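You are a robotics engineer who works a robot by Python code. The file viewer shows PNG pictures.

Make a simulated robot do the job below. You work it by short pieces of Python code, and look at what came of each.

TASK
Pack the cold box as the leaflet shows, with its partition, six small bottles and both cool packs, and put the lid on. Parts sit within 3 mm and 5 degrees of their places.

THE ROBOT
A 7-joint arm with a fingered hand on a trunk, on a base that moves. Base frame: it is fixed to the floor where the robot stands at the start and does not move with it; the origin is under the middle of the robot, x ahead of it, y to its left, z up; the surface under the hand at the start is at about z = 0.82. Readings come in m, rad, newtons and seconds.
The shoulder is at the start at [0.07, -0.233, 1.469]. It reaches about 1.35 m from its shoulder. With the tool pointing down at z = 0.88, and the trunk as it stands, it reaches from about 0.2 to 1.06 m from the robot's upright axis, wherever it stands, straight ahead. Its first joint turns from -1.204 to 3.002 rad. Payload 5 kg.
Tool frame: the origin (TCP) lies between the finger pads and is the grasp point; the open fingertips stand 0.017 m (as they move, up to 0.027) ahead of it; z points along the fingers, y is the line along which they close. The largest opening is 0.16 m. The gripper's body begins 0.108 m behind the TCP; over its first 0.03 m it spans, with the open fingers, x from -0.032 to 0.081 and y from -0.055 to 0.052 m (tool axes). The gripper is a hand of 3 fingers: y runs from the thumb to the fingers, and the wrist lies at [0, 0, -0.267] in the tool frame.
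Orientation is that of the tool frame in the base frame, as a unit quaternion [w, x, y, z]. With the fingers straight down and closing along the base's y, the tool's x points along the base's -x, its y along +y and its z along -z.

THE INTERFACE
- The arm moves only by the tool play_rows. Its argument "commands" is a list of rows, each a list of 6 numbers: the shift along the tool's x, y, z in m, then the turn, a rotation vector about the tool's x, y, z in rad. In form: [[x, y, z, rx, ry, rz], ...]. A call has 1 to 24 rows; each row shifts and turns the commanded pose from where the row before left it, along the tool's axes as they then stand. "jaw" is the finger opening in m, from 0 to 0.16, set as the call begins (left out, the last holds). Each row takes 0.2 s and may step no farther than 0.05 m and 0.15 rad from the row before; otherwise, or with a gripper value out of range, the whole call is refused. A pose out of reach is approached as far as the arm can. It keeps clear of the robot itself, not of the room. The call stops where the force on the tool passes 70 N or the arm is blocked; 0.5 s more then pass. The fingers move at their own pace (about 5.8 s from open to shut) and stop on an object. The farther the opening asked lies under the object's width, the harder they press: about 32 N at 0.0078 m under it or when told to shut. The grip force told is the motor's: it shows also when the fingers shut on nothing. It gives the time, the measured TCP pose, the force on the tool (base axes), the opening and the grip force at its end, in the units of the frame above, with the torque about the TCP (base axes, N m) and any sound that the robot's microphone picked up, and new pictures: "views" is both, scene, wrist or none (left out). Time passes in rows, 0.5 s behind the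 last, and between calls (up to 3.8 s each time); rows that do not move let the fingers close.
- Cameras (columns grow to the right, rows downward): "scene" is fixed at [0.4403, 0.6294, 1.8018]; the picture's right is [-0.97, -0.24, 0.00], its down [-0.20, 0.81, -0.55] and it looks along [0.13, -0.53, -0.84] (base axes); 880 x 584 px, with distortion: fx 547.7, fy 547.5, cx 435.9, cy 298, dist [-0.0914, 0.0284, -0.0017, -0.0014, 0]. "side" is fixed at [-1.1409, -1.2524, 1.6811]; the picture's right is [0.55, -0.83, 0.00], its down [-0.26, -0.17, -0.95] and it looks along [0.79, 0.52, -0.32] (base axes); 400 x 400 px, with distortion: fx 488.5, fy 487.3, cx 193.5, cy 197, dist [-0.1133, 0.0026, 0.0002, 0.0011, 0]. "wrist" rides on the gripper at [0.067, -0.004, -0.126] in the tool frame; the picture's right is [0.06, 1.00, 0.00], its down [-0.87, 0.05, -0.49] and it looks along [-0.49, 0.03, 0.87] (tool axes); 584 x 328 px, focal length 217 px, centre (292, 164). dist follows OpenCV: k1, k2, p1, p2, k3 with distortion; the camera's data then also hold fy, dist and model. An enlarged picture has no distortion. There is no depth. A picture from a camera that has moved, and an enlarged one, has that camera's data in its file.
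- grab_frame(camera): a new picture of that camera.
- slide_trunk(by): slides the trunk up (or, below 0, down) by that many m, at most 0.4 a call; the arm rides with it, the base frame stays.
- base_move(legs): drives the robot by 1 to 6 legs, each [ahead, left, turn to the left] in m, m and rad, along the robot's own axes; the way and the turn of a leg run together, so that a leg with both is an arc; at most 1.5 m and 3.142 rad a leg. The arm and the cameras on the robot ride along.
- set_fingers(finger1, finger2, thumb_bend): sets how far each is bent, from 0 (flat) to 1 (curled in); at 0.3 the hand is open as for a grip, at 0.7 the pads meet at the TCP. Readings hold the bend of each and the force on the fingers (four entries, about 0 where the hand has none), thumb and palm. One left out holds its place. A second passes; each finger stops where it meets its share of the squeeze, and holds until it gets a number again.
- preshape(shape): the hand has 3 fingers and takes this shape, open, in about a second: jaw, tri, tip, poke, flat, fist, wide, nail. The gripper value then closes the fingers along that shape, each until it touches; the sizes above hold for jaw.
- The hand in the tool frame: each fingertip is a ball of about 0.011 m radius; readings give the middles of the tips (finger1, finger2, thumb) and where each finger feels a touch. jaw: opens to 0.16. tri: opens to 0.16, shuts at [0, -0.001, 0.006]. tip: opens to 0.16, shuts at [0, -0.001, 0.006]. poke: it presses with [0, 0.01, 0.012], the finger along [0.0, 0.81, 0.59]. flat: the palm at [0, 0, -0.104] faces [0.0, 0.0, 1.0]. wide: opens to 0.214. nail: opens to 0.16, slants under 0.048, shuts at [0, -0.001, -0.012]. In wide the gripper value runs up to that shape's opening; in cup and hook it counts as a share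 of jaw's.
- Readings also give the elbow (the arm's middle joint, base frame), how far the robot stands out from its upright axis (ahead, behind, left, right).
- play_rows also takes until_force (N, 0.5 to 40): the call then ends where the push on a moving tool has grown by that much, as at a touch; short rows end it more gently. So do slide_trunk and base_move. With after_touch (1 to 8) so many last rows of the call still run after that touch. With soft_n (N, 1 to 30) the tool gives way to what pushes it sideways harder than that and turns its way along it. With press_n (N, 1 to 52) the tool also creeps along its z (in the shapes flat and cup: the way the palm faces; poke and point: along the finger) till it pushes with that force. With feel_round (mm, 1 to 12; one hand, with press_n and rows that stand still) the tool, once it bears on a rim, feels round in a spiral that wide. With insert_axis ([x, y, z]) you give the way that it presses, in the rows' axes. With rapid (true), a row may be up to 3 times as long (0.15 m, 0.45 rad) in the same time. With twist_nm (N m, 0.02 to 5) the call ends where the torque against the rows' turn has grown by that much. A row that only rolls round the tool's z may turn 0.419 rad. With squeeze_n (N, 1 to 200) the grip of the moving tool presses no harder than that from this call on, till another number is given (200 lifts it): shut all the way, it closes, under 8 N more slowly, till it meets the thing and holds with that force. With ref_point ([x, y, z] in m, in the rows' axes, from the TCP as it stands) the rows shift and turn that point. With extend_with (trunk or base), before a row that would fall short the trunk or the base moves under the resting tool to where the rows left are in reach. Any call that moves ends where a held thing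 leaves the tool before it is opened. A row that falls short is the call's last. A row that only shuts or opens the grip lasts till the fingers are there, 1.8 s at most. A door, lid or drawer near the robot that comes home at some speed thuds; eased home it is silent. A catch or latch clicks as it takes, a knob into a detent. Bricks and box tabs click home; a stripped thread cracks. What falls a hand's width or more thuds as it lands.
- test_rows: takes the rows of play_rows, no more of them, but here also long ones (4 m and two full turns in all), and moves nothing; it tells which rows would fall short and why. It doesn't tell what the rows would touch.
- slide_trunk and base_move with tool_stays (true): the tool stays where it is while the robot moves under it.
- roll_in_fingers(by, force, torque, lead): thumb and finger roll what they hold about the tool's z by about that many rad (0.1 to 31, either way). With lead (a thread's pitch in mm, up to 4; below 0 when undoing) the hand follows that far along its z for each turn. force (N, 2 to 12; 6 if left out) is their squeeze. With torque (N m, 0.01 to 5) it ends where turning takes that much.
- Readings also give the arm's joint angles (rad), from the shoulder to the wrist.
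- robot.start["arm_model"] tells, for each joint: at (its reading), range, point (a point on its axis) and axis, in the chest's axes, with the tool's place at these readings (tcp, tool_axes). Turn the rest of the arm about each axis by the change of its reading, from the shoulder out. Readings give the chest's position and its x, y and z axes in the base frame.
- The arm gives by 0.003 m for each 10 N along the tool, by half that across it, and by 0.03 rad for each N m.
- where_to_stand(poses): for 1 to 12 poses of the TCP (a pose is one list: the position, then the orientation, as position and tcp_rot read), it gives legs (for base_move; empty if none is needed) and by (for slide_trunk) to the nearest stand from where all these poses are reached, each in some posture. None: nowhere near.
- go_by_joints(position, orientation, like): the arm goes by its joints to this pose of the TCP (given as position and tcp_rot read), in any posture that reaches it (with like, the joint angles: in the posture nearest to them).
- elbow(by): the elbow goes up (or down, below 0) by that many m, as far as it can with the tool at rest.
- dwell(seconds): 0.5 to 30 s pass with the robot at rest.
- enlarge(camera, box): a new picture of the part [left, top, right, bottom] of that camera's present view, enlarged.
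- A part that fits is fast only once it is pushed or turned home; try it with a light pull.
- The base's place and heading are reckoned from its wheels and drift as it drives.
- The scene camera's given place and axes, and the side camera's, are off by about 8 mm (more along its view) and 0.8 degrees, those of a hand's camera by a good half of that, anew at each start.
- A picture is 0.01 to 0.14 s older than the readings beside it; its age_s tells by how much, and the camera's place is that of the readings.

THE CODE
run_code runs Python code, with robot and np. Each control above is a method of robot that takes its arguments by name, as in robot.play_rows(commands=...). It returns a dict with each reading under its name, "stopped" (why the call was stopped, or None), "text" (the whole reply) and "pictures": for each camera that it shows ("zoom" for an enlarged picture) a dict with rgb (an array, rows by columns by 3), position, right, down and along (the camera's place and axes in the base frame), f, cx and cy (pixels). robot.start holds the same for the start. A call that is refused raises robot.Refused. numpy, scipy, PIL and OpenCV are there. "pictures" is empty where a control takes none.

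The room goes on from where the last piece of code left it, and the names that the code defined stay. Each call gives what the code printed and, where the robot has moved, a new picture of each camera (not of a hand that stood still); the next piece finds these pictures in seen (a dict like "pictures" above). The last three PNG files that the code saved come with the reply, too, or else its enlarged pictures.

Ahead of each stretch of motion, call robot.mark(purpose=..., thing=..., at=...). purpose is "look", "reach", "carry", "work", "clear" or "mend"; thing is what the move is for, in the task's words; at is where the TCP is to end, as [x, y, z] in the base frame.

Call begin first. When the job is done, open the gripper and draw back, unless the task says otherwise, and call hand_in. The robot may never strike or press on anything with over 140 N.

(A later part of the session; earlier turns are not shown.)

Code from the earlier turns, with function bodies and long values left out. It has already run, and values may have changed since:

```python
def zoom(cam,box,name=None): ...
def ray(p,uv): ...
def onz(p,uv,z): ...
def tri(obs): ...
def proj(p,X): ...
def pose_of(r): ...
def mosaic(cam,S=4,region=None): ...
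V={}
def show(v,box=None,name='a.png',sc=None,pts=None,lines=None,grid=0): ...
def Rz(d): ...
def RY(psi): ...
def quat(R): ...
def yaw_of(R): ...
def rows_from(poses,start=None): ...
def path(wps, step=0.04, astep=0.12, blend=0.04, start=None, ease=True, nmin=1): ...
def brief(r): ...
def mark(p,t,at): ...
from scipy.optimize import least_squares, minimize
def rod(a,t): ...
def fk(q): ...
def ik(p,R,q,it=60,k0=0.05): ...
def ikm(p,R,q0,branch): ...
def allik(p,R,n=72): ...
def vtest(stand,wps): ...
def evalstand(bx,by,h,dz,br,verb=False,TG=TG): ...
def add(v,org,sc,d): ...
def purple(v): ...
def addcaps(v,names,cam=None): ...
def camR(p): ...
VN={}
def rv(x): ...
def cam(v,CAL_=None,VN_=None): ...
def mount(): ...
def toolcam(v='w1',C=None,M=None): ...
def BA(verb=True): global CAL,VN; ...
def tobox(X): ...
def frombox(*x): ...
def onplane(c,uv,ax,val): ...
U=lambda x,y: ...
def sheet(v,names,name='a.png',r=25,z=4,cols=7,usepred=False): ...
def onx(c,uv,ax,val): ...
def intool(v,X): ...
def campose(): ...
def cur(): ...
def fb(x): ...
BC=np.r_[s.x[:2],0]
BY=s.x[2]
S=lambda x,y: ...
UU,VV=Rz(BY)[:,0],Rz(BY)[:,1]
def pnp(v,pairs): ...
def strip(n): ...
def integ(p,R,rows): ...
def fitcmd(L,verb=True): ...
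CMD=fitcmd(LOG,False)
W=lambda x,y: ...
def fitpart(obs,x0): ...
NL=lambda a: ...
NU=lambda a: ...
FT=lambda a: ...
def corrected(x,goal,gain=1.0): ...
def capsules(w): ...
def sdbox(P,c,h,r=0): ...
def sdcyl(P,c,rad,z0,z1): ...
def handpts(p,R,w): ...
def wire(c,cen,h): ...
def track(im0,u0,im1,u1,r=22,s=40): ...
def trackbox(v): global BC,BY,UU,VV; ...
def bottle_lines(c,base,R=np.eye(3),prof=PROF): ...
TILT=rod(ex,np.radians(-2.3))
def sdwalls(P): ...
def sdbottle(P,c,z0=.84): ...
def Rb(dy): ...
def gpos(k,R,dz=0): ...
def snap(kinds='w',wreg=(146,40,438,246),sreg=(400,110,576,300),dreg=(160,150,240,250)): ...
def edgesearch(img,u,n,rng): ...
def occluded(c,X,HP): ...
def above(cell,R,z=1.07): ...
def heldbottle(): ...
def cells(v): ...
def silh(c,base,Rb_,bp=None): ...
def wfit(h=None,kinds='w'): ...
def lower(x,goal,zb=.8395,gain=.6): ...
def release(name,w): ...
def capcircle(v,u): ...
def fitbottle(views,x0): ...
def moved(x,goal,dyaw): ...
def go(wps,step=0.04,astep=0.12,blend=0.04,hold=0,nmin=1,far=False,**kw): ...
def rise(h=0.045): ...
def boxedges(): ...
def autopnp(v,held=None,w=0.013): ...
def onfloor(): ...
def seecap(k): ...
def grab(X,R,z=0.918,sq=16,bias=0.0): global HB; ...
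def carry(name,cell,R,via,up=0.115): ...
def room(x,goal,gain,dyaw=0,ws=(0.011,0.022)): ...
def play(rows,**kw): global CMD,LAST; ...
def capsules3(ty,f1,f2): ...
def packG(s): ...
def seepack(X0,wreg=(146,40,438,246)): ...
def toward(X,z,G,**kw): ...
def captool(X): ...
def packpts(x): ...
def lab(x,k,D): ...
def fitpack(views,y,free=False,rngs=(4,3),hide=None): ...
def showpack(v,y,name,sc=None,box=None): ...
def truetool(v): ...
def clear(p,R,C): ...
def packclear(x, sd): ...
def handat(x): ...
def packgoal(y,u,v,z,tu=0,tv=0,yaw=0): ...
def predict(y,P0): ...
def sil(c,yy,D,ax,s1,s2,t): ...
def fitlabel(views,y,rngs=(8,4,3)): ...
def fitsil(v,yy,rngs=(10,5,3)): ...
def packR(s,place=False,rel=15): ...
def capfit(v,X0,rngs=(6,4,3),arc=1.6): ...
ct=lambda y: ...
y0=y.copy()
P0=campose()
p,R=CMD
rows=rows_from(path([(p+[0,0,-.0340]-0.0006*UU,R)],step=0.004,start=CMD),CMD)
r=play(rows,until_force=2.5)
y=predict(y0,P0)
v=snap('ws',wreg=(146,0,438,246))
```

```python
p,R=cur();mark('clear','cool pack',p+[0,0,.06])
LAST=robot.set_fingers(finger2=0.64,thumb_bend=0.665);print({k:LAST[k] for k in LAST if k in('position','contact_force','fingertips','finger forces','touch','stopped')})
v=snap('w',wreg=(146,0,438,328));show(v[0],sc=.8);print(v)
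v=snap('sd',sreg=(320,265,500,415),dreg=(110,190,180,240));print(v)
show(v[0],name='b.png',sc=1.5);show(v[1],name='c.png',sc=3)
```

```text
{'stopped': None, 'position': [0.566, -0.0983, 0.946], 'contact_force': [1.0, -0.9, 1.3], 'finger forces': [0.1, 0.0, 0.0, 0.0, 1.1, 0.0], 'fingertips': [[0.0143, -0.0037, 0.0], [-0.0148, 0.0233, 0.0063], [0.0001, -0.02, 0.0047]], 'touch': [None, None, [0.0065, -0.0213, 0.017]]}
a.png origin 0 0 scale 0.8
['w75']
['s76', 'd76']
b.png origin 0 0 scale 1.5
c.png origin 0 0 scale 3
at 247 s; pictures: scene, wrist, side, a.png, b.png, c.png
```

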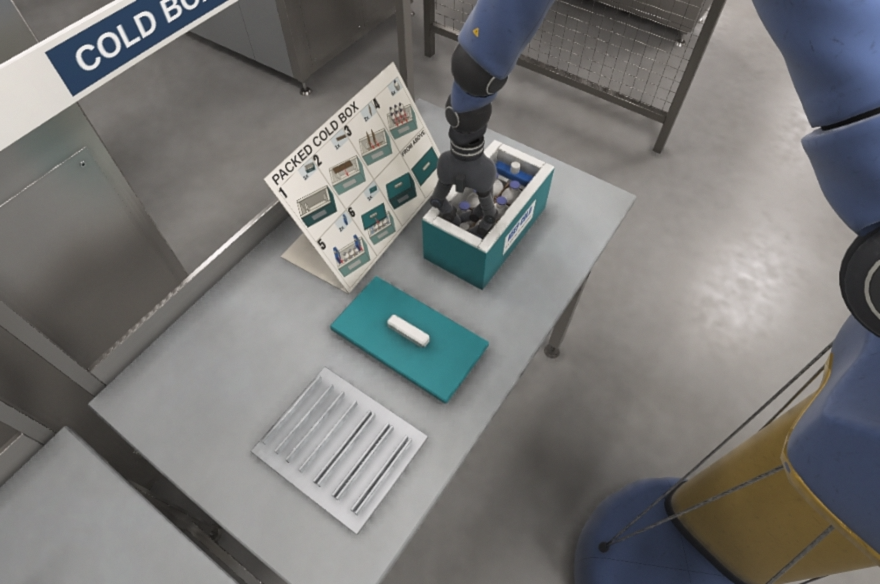

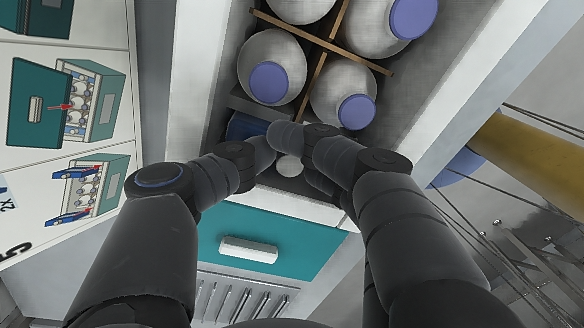

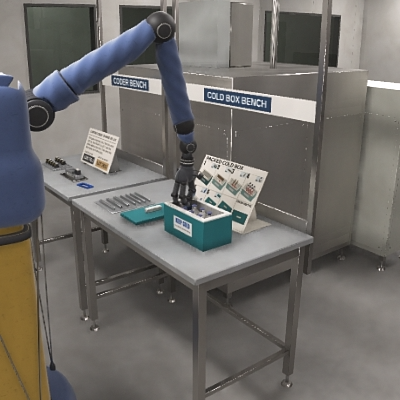

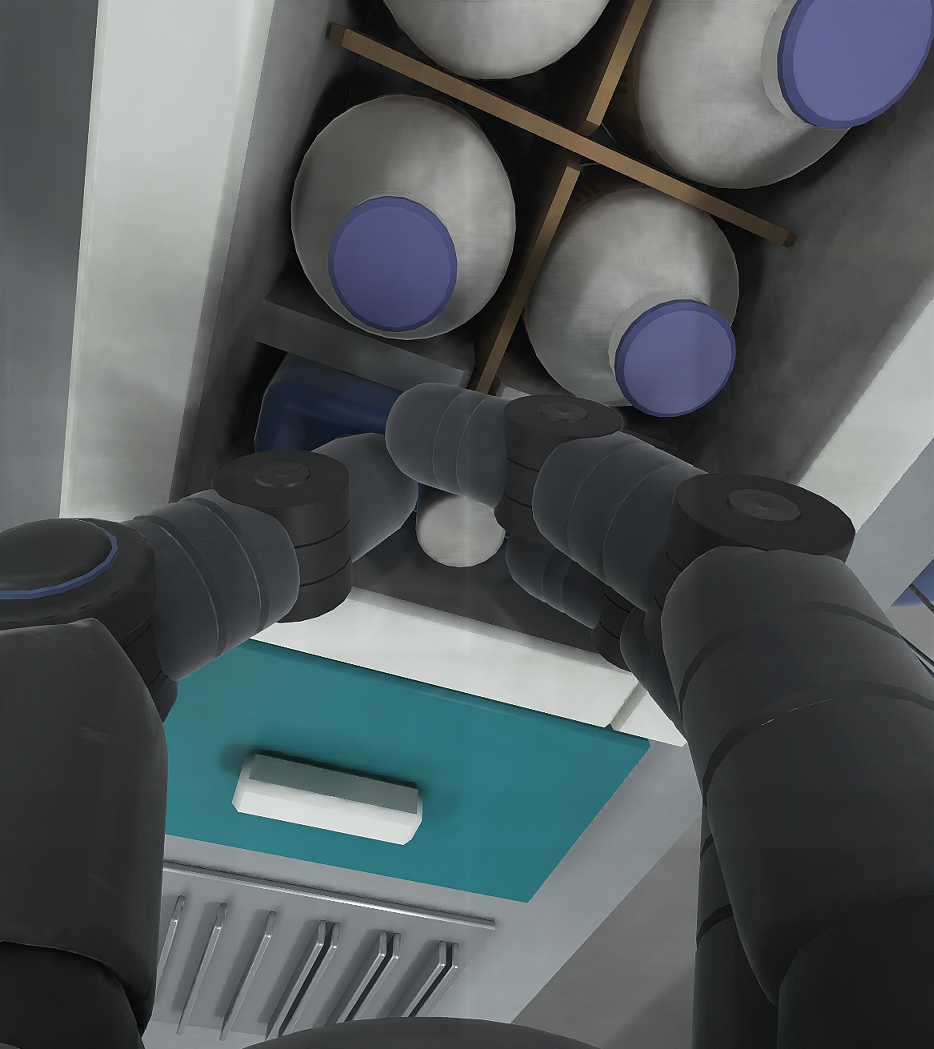

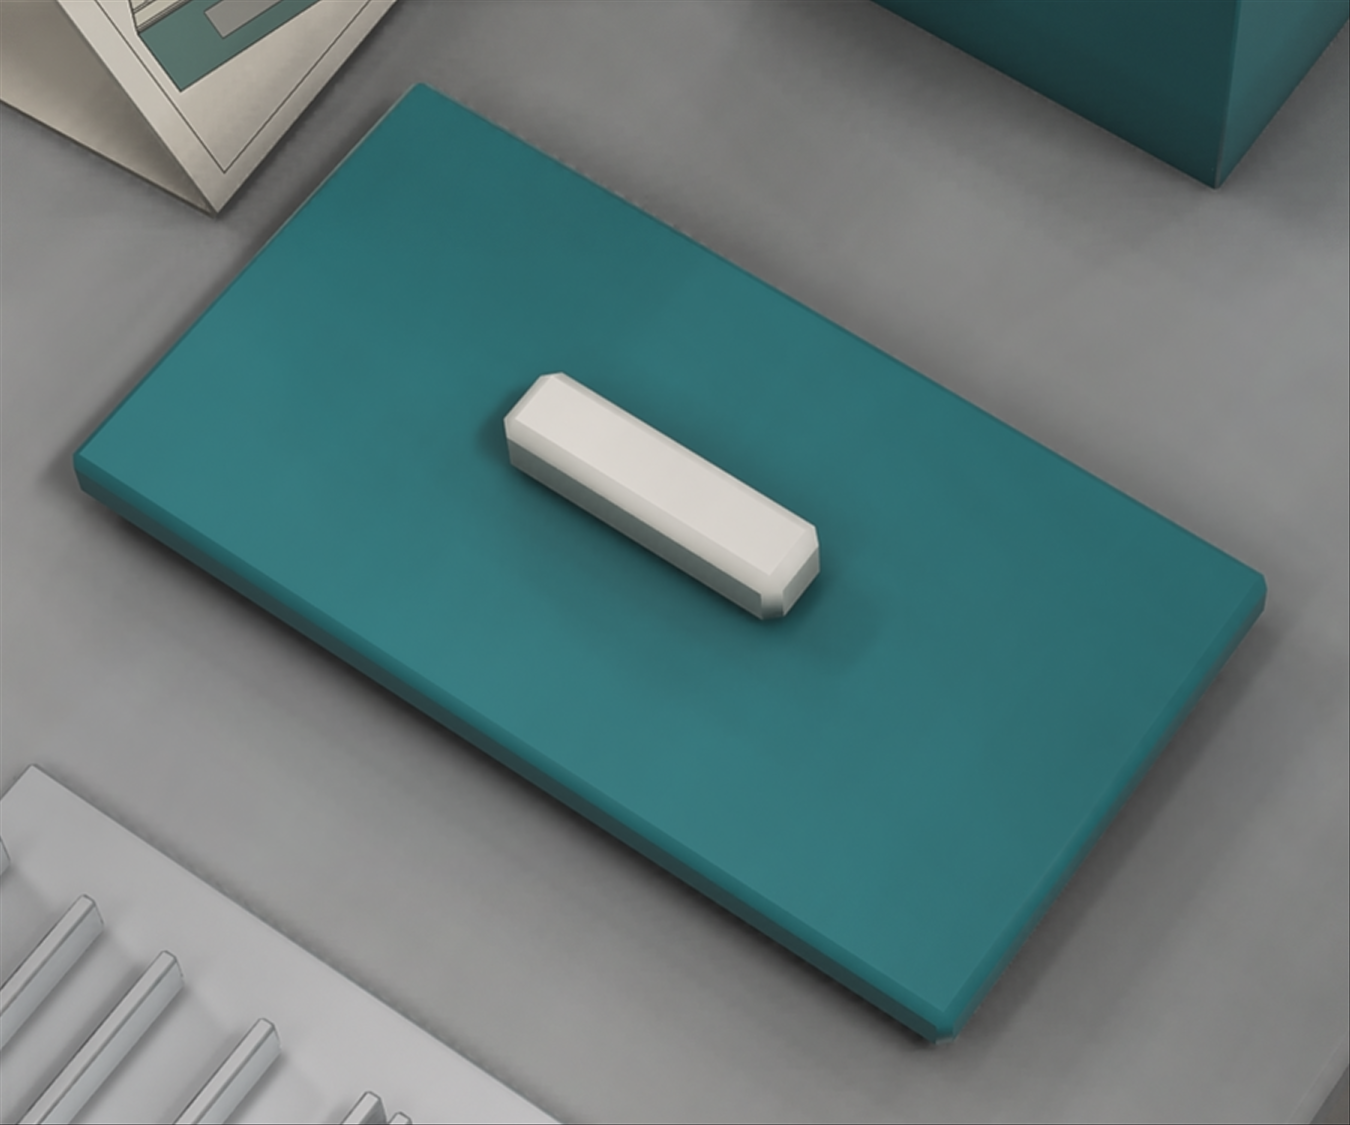

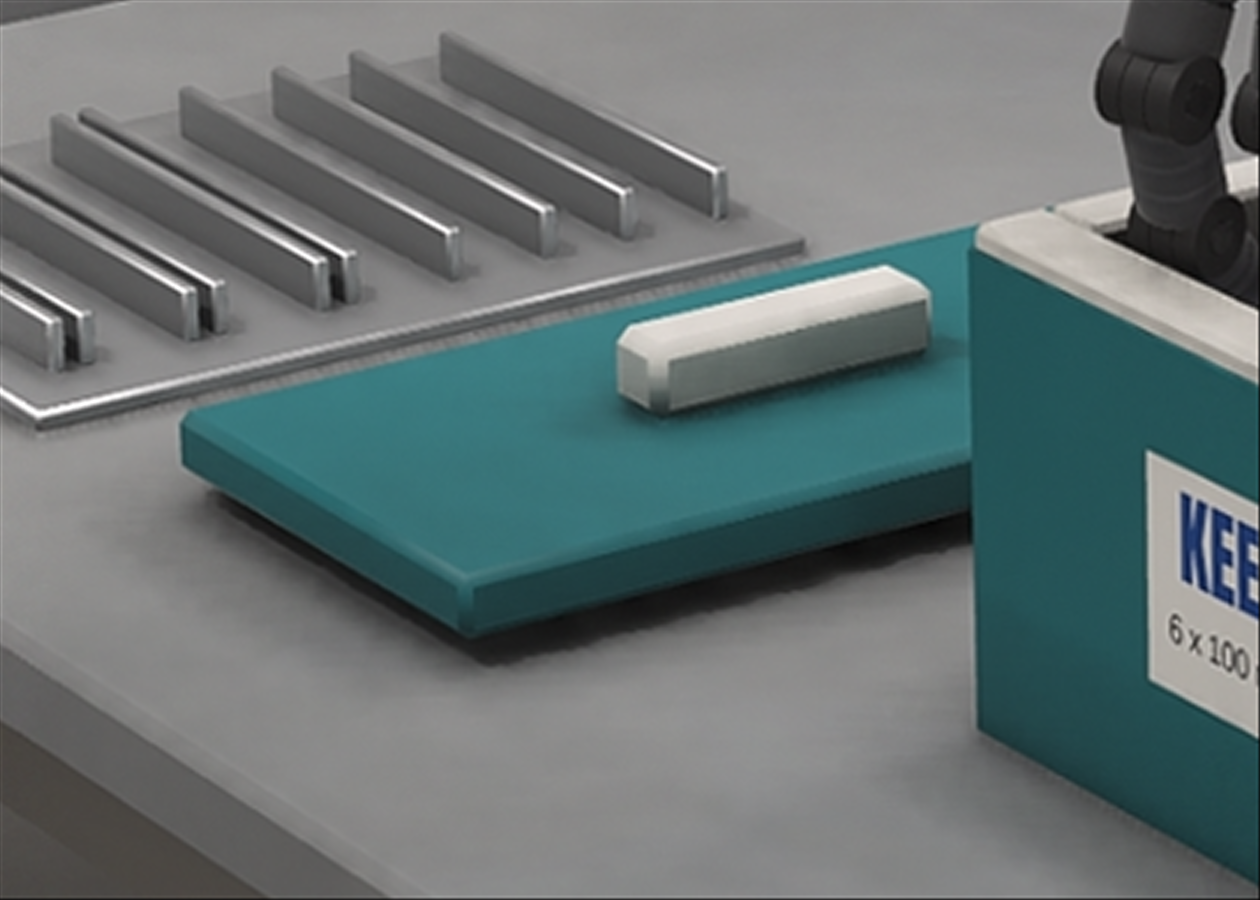

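```python
from scipy.spatial import ConvexHull
import itertools
def cham(h,c,cen):
    return np.array([np.array(s)*(np.array(h)-c*(1-np.eye(3)[k]))+cen for s in itertools.product((-1,1),repeat=3) for k in range(3)])
def lidverts(x,L):
    # L: half u, half v, thickness, chamfer, handle half u, half v, height, chamfer, sunk
    A=[cham((L[0],L[1],L[2]/2),L[3],(0,0,L[2]/2)),cham((L[4],L[5],(L[6]+L[8])/2),L[7],(0,0,L[2]+(L[6]-L[8])/2))]
    return [BC+(x[:3]+a@rv(x[3:6]).T)@Rz(BY).T for a in A]
teal=lambda q:q[1]>q[0]+14 and q[2]>q[0]+12 and abs(q[1]-q[2])<22
def lidedges(v,x,L,rng,HP=None):
    c=cam(v);img=V[v]['rgb'].astype(np.float32);E=[]
    for k,P in enumerate(lidverts(x,L)):
        U=np.array([proj(c,p) for p in P])
        if ((P-c['position'])@c['along']).min()<0.01: continue
        H=ConvexHull(U).vertices
        for i,j in zip(H,np.roll(H,-1)):
            ln=np.linalg.norm(U[j]-U[i])
            if ln<9: continue
            t=(U[j]-U[i])/ln;n=np.array([t[1],-t[0]]);m=int(min(max(1,ln//12),30))
            for s in (np.arange(m)+.5)/m:
                X=P[i]+(P[j]-P[i])*s
                if HP is not None and occluded(c,X,HP): continue
                u=proj(c,X);e=edgesearch(img,u,n,rng)
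                if e is None: continue
                try: qi=img[int(round(e[0][1]-3*n[1])),int(round(e[0][0]-3*n[0]))];qo=img[int(round(e[0][1]+3.5*n[1])),int(round(e[0][0]+3.5*n[0]))]
                except IndexError: continue
                if (k==0 and teal(qi) and not teal(qo)) or (k==1 and teal(qo) and not teal(qi) and qi.mean()>90): E.append((c,k,i,j,s,n,e[0],v))
    return E
def fitlid(views,x,L,mode='pose',rngs=(10,5,3),HP=None):
    x=x.copy();L=L.copy();x0=x.copy();L0=L.copy()
    for rng in rngs:
        E=sum([lidedges(v,x,L,rng,HP) for v in views],[])
        def f(a):
            P=lidverts(a[:6],a[6:]);r=[(proj(c,P[k][i]+(P[k][j]-P[k][i])*s)-u)@n for c,k,i,j,s,n,u,v in E]
            return np.r_[r,(a[:6]-x0)/np.r_[[.02]*3,[1e-5 if mode!='pose' else .1]*2,.1],(a[6:]-L0)/(.005 if mode=='dims' else 1e-6)]
        s=least_squares(f,np.r_[x,L],x_scale=1e-3,loss='soft_l1',f_scale=.7);x,L=s.x[:6],s.x[6:]
    print('lid',x[:3],'rot',np.degrees(x[3:]).round(2),{v:(sum(e[7]==v for e in E),round(float(np.median([abs(f) for f,e in zip(s.fun,E) if e[7]==v] or [0])),2)) for v in views})
    if mode=='dims': print(L)
    return x,L,E
def showlid(v,x,L,name,sc=None,E=(),box=None):
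    c=cam(v);Ls=[]
    for P in lidverts(x,L):
        if ((P-c['position'])@c['along']).min()<0.01: continue
        U=np.array([proj(c,p) for p in P]);H=ConvexHull(U).vertices;Ls+=[(U[i],U[j]) for i,j in zip(H,np.roll(H,-1))]
    show(v,box,name,sc,lines=Ls,pts=[e[6] for e in E if e[7]==v])
cs,cd=cam('s76'),cam('d76')
print(tobox(tri([(cs,np.array([945,1013])/1.5),(cd,np.array([195,410])/3)])[0] if isinstance(tri([(cs,np.array([945,1013])/1.5),(cd,np.array([195,410])/3)]),tuple) else tri([(cs,np.array([945,1013])/1.5),(cd,np.array([195,410])/3)])))
Q=np.array([onplane(cs,np.array(u)/1.5,2,.846) for u in[(945,1013),(82,455),(420,86),(1255,577)]]);print(Q,Q.mean(0))
LD=np.array([.077,.1426,.018,.002,.011,.045,.02,.003,.0])
xl=np.r_[Q.mean(0)[:2],.828,0,0,-np.pi/2]
xl,LD,E=fitlid(['s76','d76'],xl,LD,'dims',(12,8,4,3))
showlid('s76',xl,LD,'a.png',1.4,E);showlid('d76',xl,LD,'b.png',3,E)
```

```text
[-0.1569  0.4024  0.8454]
[[-0.1579  0.403   0.846 ]
 [ 0.1209  0.4019  0.846 ]
 [ 0.12    0.2556  0.846 ]
 [-0.1574  0.2562  0.846 ]] [-0.0186  0.3292  0.846 ]
lid [-0.0182  0.329   0.828 ] rot [ -0.     0.   -90.15] {'s76': (131, 0.22), 'd76': (58, 0.03)}
[ 0.0764  0.1424  0.0175  0.0025  0.0125  0.0457  0.0228  0.0051 -0.0022]
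a.png origin 0 0 scale 1.4
b.png origin 0 0 scale 3
at 247 s; pictures: a.png, b.png
```

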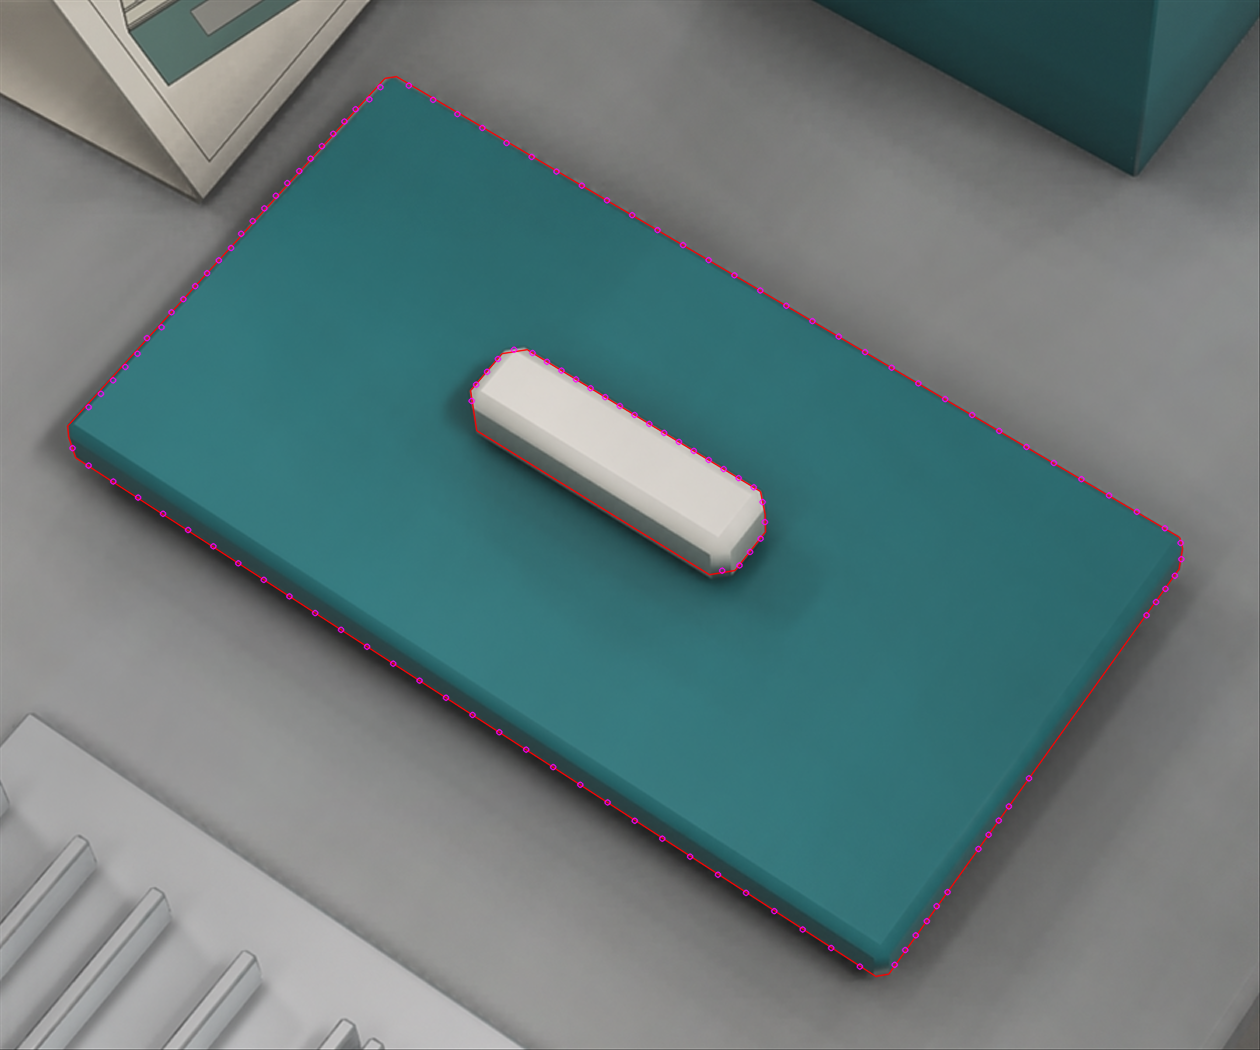

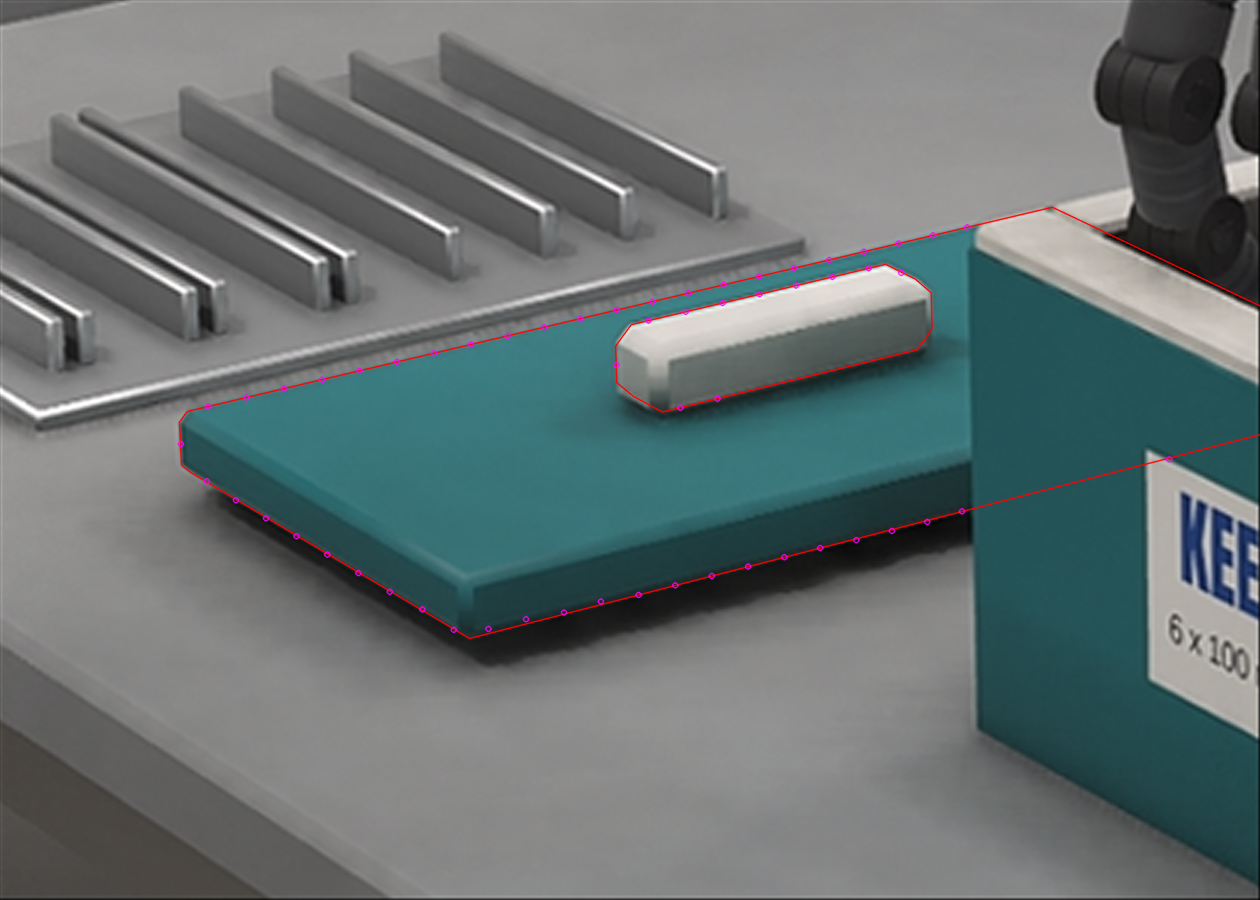

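```python
rise(0.045)
print(TILT)
v=snap('wsd',wreg=(146,0,438,246));print(v)
pts=autopnp(v[0],None,0.02)
X2=frombox(0,.106,.9425);X1=frombox(0,-.106,.9425)
Xa,pa=capfit(v[0],X2,(14,7,3));Xb,pb=capfit(v[1],X2,(8,5,3));Xc,pc_=capfit(v[1],X1,(8,5,3))
show(v[0],sc=1,pts=pts+pa);show(v[1],name='b.png',pts=pb+pc_);show(v[2],name='c.png')
```

```text
t 248.7 pos [ 0.5678 -0.0976  0.9914] yaw 86.65 z-axis [-0.0293  0.0603 -0.9977] F [0.3, 0.6, 0.1] T [0.0, 0.0, -0.01] w 0.0069 gf 0.1 stop None
   tips [[0.0143, -0.0037, 0.0], [-0.0148, 0.0233, 0.0063], [0.0001, -0.02, 0.0047]] ff [0.0, 0.0, 0.1, 0.0, 0.1, 0.0] q [0.229, 2.29, -1.56, 2.014, -0.215, 0.321, -0.616]
   > joints allow a turn about the tool's z of: [3.84, -2.618]
   mean pose [ 0.5669 -0.0984  0.9921] box [0.0028 0.0987 0.9921] yaw 86.64 [-0.0291  0.0608 -0.9977] off cmd mm [0.6 0.3 1. ]
[[ 1.      0.      0.    ]
 [ 0.      0.9992  0.0401]
 [ 0.     -0.0401  0.9992]]
['w77', 's77', 'd77']
autopnp [ 0.0015  0.0008 -0.0052] [ 0.     -0.0002  0.0006] 40 med 0.51
w77 cap [0.     0.106  0.9425] d [0. 0. 0.] 0 0.0
s77 cap [-0.0005  0.104   0.9425] d [-0.5 -2.   0. ] 25 0.04
s77 cap [ 0.0018 -0.1108  0.9425] d [ 1.8 -4.8  0. ] 25 0.14
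a.png origin 0 0 scale 1
b.png origin 0 0 scale 1.0526315789473684
c.png origin 0 0 scale 1.6666666666666667
at 249 s; pictures: scene, wrist, side, a.png, b.png, c.png
```

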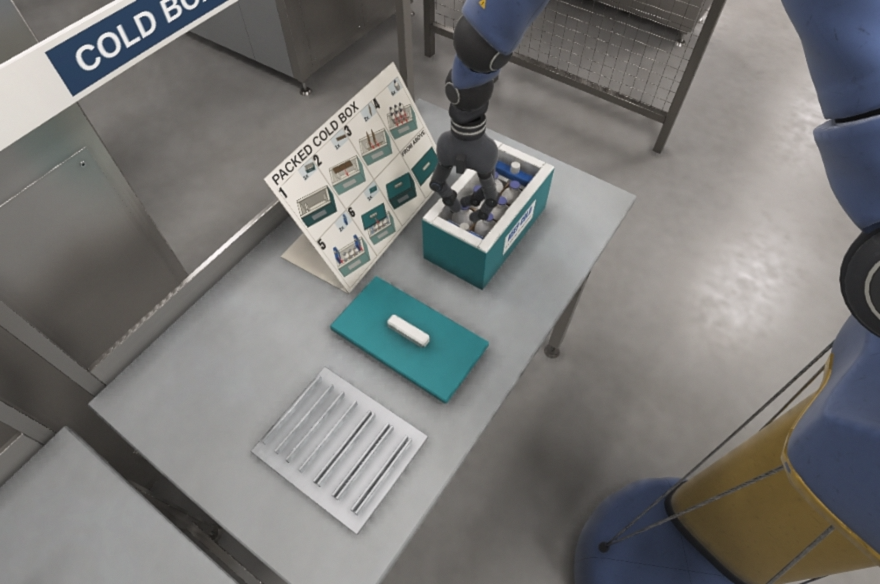

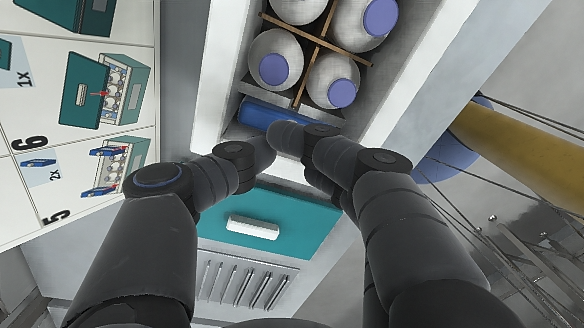

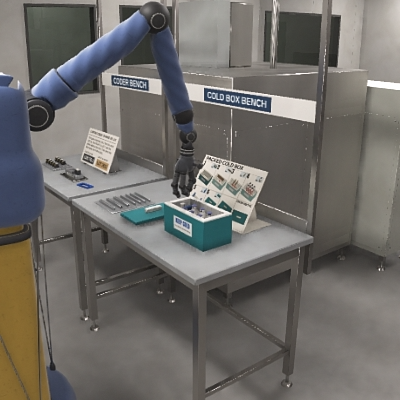

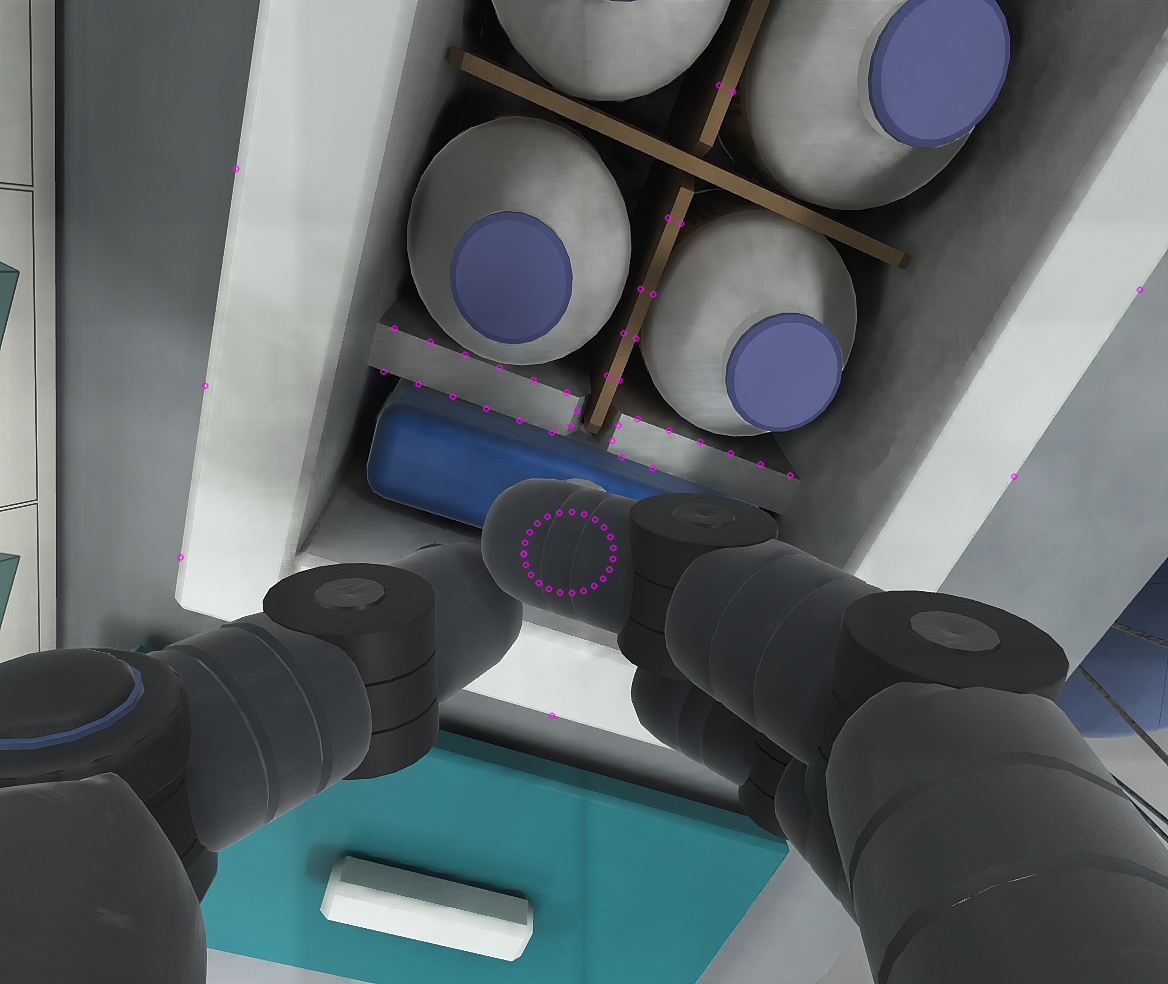

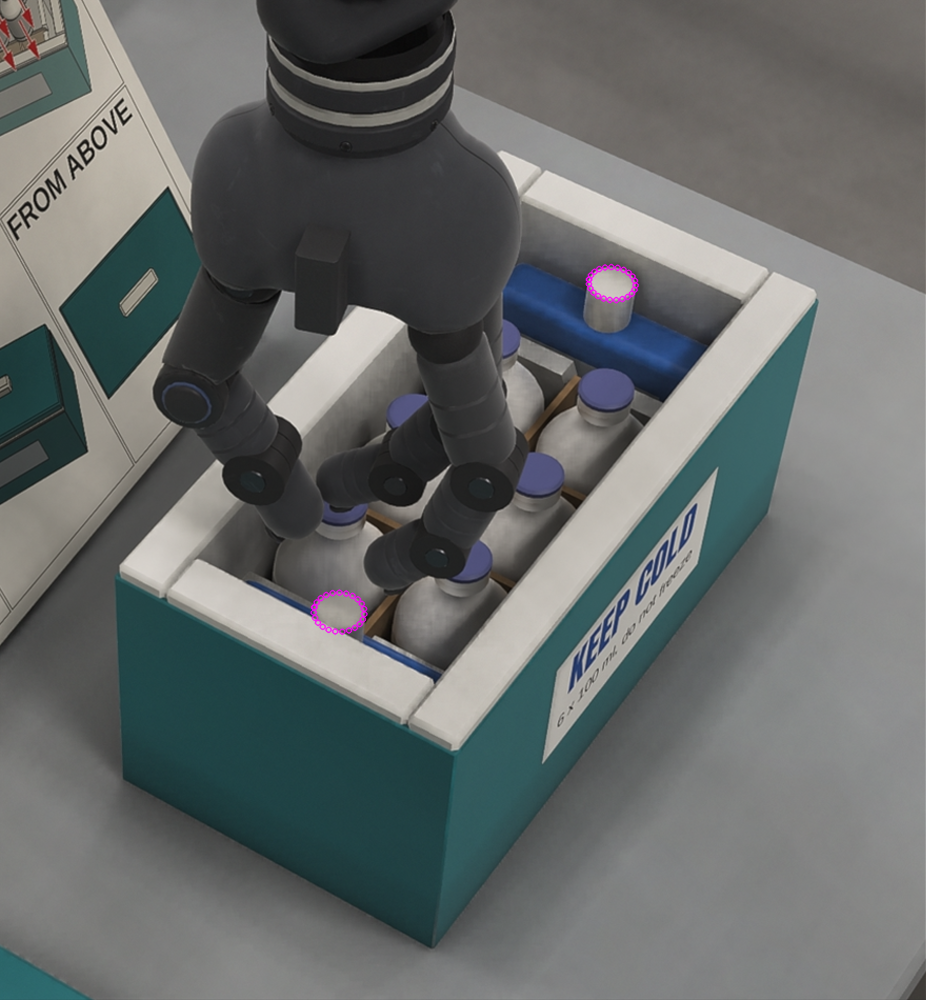

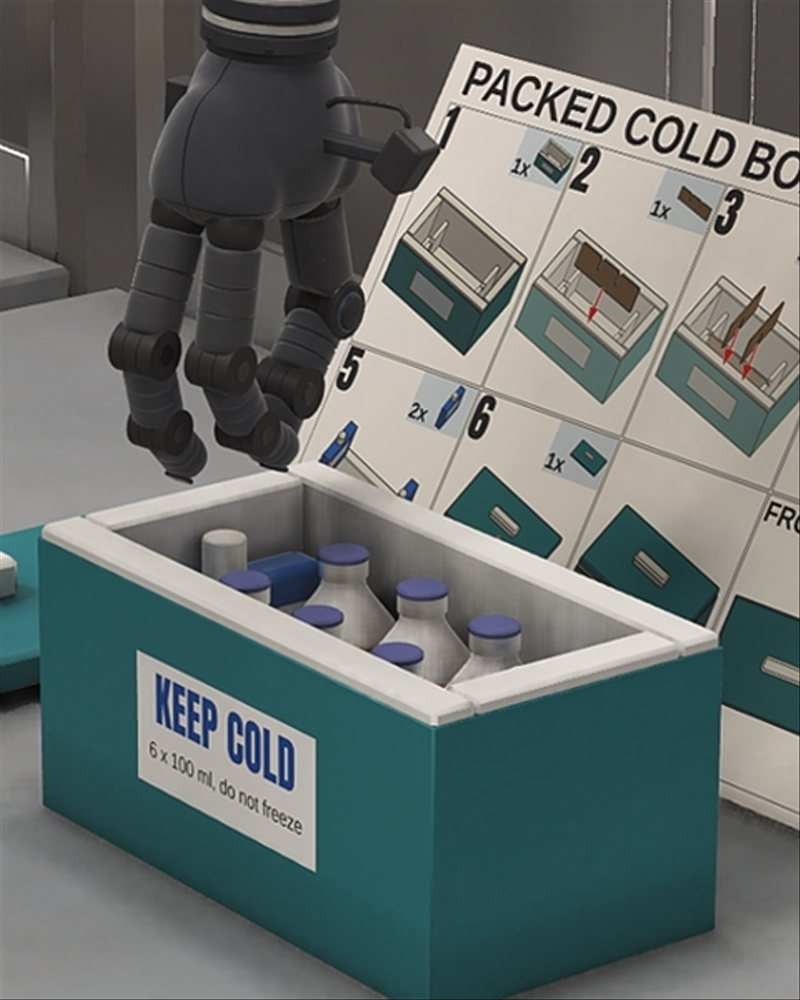

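```python
for z in(.9425,.944,.9455):
    print('z',z)
    a,_=capfit('s77',frombox(-.001,.105,z),(5,3));b,pb=capfit('d77',frombox(-.001,.1055,z),(4,3))
    a,_=capfit('s77',frombox(.001,-.109,z),(5,3));b,pw=capfit('w66',frombox(.0006,-.1075,z),(8,4,3),arc=1.5)
show('w66',(420,250,720,500),'a.png',3,pts=pw);show('d77',(90,280,210,380),'b.png',7,pts=pb)
yy=fitsil('s77',np.r_[0.001,-.108,.8445,0,0,0,y[6:]],(4,3));print(yy[:3],np.degrees(yy[5]))
c=cam('s77');L_=wire(c,np.array([0,-.106,.884]),np.array([.048,.0115,.042]))+wire(c,np.array([0,-.087,.875]),np.array([.0543,.005,.035]))+wire(c,np.array([0,0,.897]),np.array([.0543,.120,.055]))
show('s77',(430,120,780,420),'c.png',3,lines=L_)
```

```text
z 0.9425
s77 cap [-0.0005  0.1039  0.9425] d [ 0.5 -1.1  0. ] 25 0.16
d77 cap [0.0019 0.1107 0.9425] d [2.9 5.2 0. ] 24 0.36
s77 cap [ 0.0017 -0.1106  0.9425] d [ 0.7 -1.6  0. ] 25 0.13
w66 cap [ 0.0007 -0.1076  0.9425] d [ 0.1 -0.1  0. ] 24 0.32
z 0.944
s77 cap [-0.0012  0.1051  0.944 ] d [-0.2  0.1  0. ] 25 0.06
d77 cap [-0.0004  0.1073  0.944 ] d [0.6 1.8 0. ] 25 0.53
s77 cap [ 0.0011 -0.1093  0.944 ] d [ 0.1 -0.3  0. ] 25 0.07
w66 cap [ 0.0006 -0.108   0.944 ] d [-0.  -0.5  0. ] 23 0.28
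z 0.9455
s77 cap [-0.0018  0.1062  0.9455] d [-0.8  1.2  0. ] 25 0.19
d77 cap [-0.0026  0.1044  0.9455] d [-1.6 -1.1  0. ] 25 0.64
s77 cap [ 0.0005 -0.1078  0.9455] d [-0.5  1.2  0. ] 25 0.12
w66 cap [ 0.0004 -0.1085  0.9455] d [-0.2 -1.   0. ] 25 0.25
a.png origin 420 250 scale 3
b.png origin 90 280 scale 7
s77 [ 0.5987 -1.4056 -0.1934] yaw -19.923556676815153 16 0.1259684594440315
[ 0.4881 -1.1155 -0.1934] 0.47136427173581946
c.png origin 430 120 scale 3
at 249 s; pictures: a.png, b.png, c.png
```

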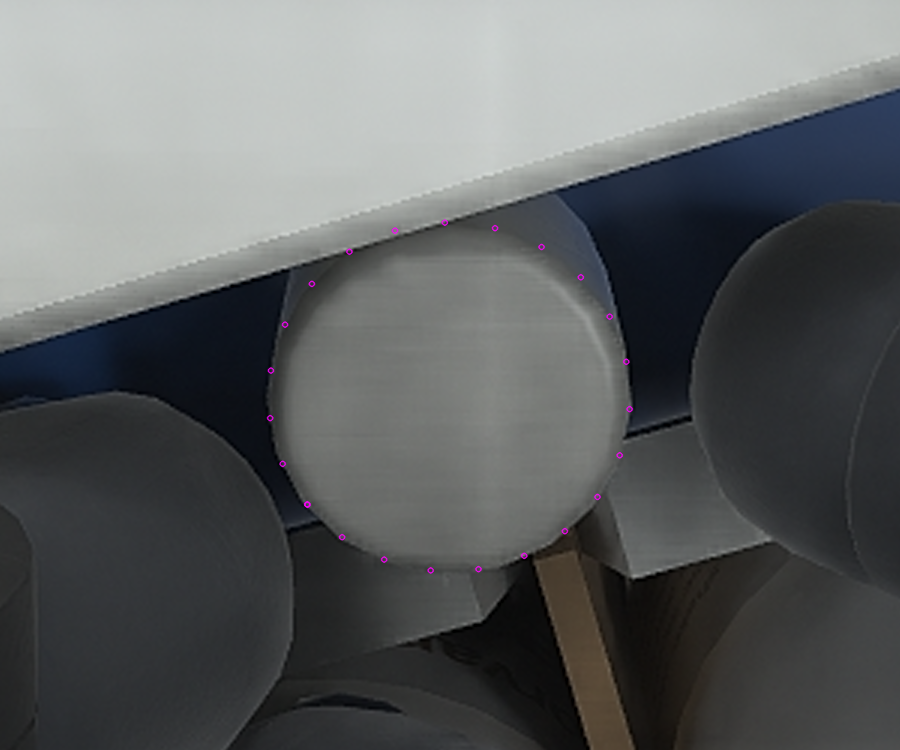

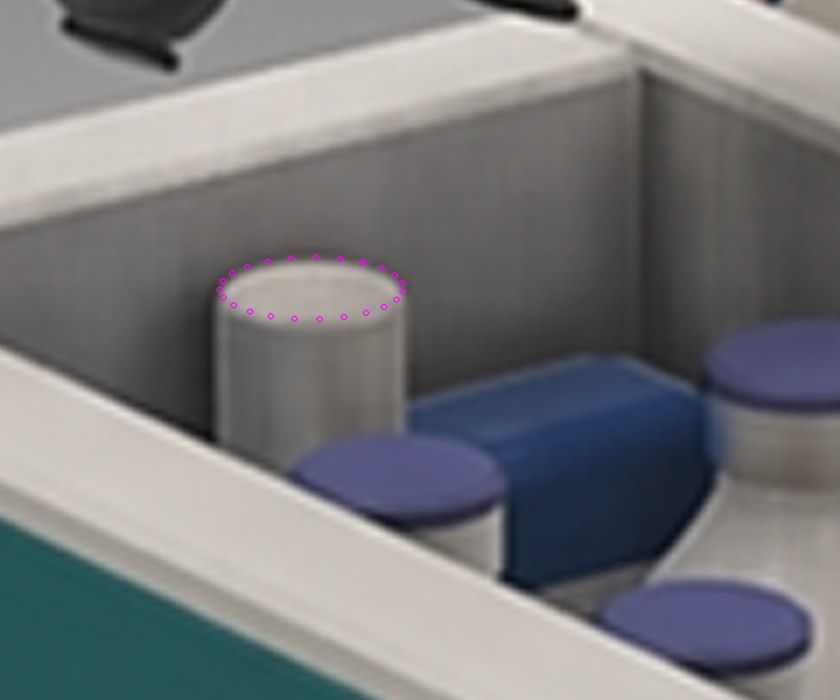

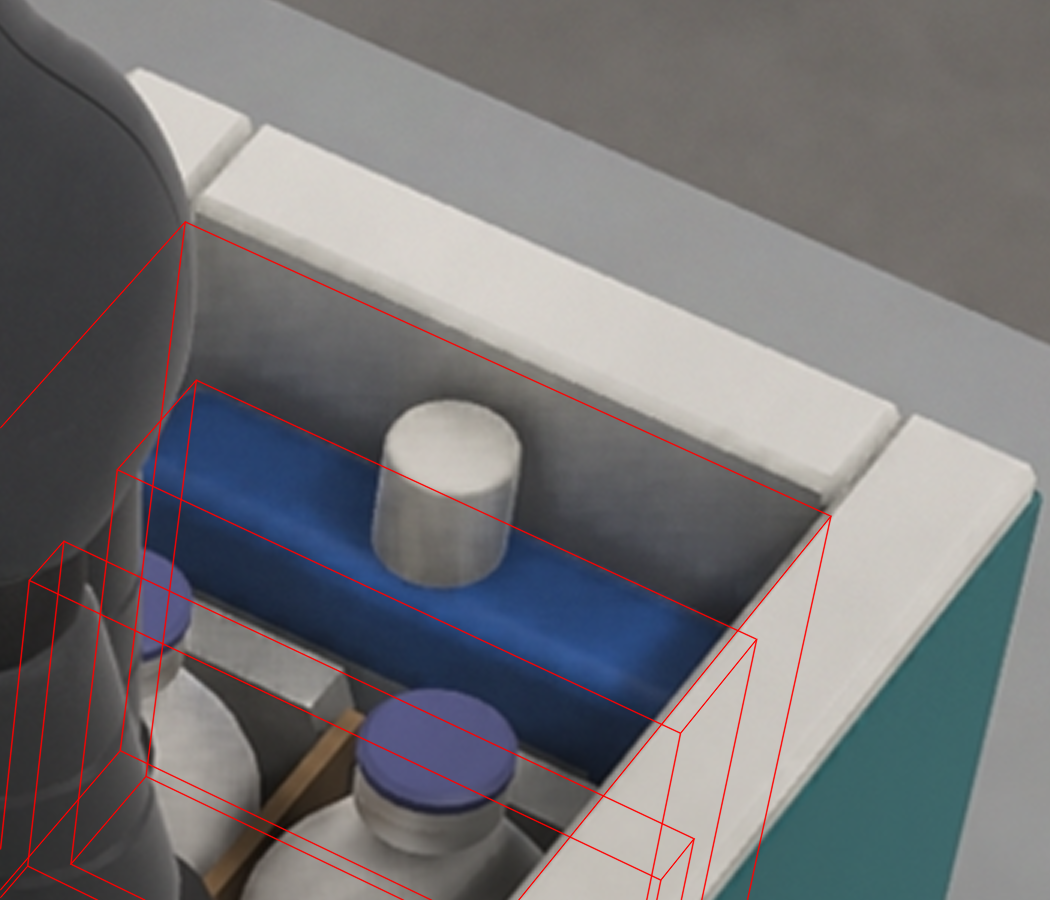

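```python
def edgevz(views,urng,v0,z0,rng=4):
    for it in range(3):
        E=[]
        for v,(a,b) in zip(views,urng):
            c=cam(v);img=V[v]['rgb'].astype(np.float32)*2
            for uu in np.linspace(a,b,10):
                u=proj(c,frombox(uu,v0,z0));t=proj(c,frombox(uu+.001,v0,z0))-u;t/=np.linalg.norm(t);n=np.array([-t[1],t[0]]);e=edgesearch(img,u,n,rng*(1.6 if v[0]=='w' else 1))
                if e is not None: E.append((c,uu,n,e[0],v))
        s=least_squares(lambda a:[(proj(c,frombox(uu,*a))-u)@n for c,uu,n,u,v in E],[v0,z0],x_scale=1e-3,loss='cauchy');v0,z0=s.x
    print('v,z',s.x,[sum(e[4]==v for e in E) for v in views],np.abs(s.fun).round(1));return E
E=edgevz(['w66','s77'],[(-.015,-.009),(.009,.024)],-.092,.912)
E+=edgevz(['w66','s77'],[(-.017,-.008),(.009,.02)],-.082,.912)
E+=edgevz(['w66','s77'],[(-.02,.02),(-.03,.03)],-.120,.952,2.5)
show('w66',(420,250,720,500),'a.png',3,pts=[e[3] for e in E if e[4]=='w66']);show('s77',(430,120,780,420),'c.png',3,pts=[e[3] for e in E if e[4]=='s77'])
```

```text
v,z [-0.0924  0.9106] [6, 10] [0. 0. 0. 0. 0. 0. 0. 0. 0. 0. 0. 0. 0. 0. 0. 0.]
v,z [-0.0822  0.9105] [10, 10] [2. 0. 0. 0. 0. 0. 0. 0. 0. 0. 0. 0. 0. 0. 0. 0. 0. 0. 0. 0.]
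v,z [-0.12   0.952] [0, 0] []
a.png origin 420 250 scale 3
c.png origin 430 120 scale 3
at 249 s; pictures: a.png, c.png
```

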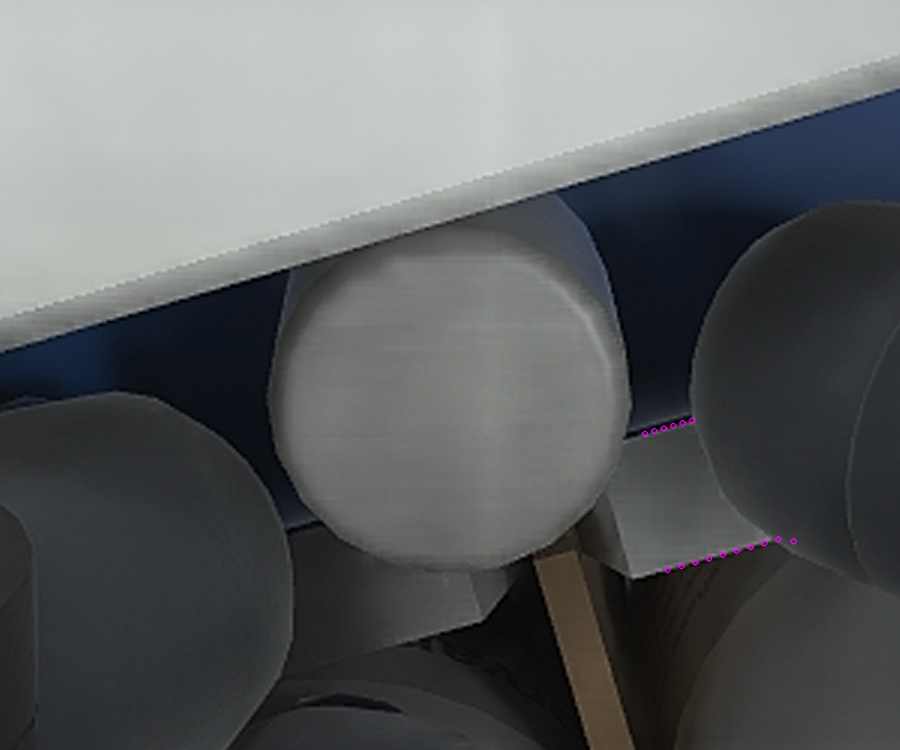

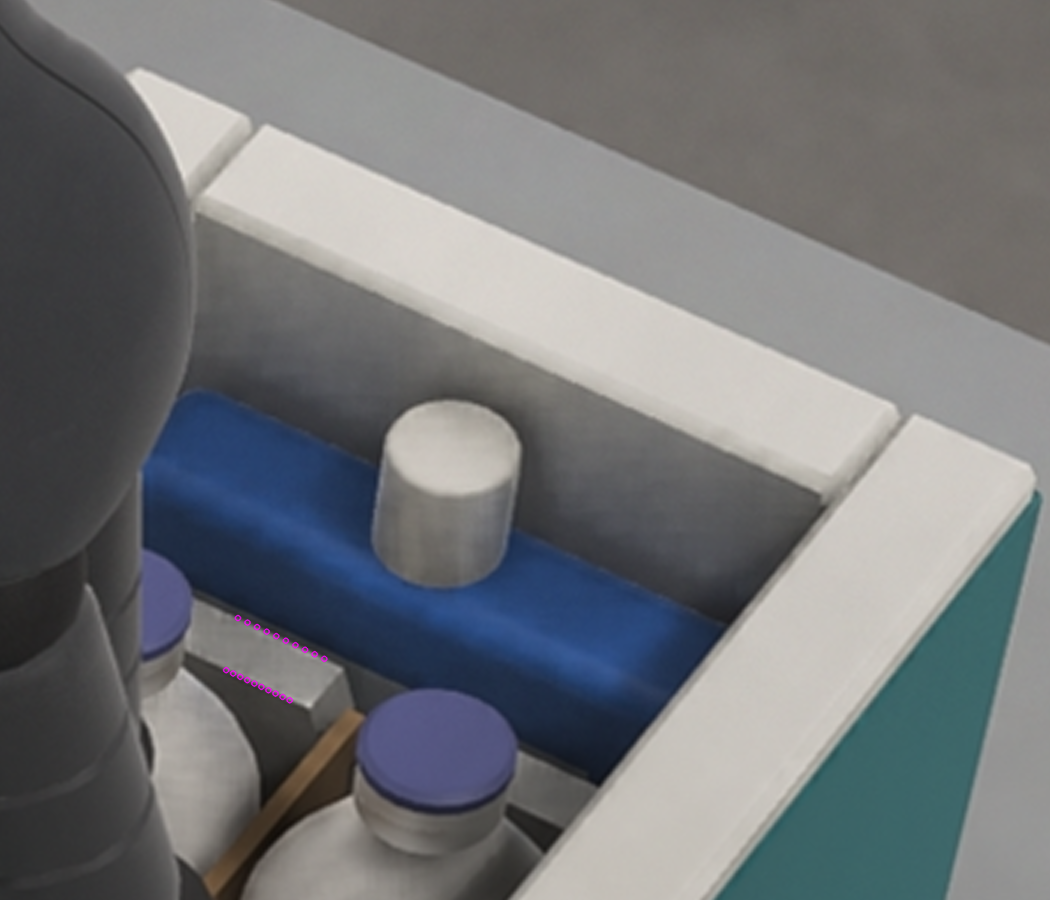

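```python
E=edgevz(['w66','s77'],[(-.02,.02),(-.03,.03)],-.1205,.9525,5)
show('w66',(420,250,720,500),'a.png',2,pts=[e[3] for e in E if e[4]=='w66']);show('s77',(430,120,780,420),'c.png',2,pts=[e[3] for e in E if e[4]=='s77'])
for z in(.945,):
    a,_=capfit('s77',frombox(.001,-.1085,z),(5,3));b,pw=capfit('w66',frombox(.0006,-.108,z),(8,4,3),arc=1.5)
```

```text
v,z [-0.1201  0.9549] [10, 10] [0. 0. 0. 0. 0. 0. 0. 0. 0. 0. 0. 0. 0. 0. 0. 0. 0. 0. 0. 0.]
a.png origin 420 250 scale 2
c.png origin 430 120 scale 2
s77 cap [ 0.0007 -0.1082  0.945 ] d [-0.3  0.3  0. ] 25 0.08
w66 cap [ 0.0005 -0.1083  0.945 ] d [-0.1 -0.3  0. ] 24 0.4
at 249 s; pictures: a.png, c.png
```

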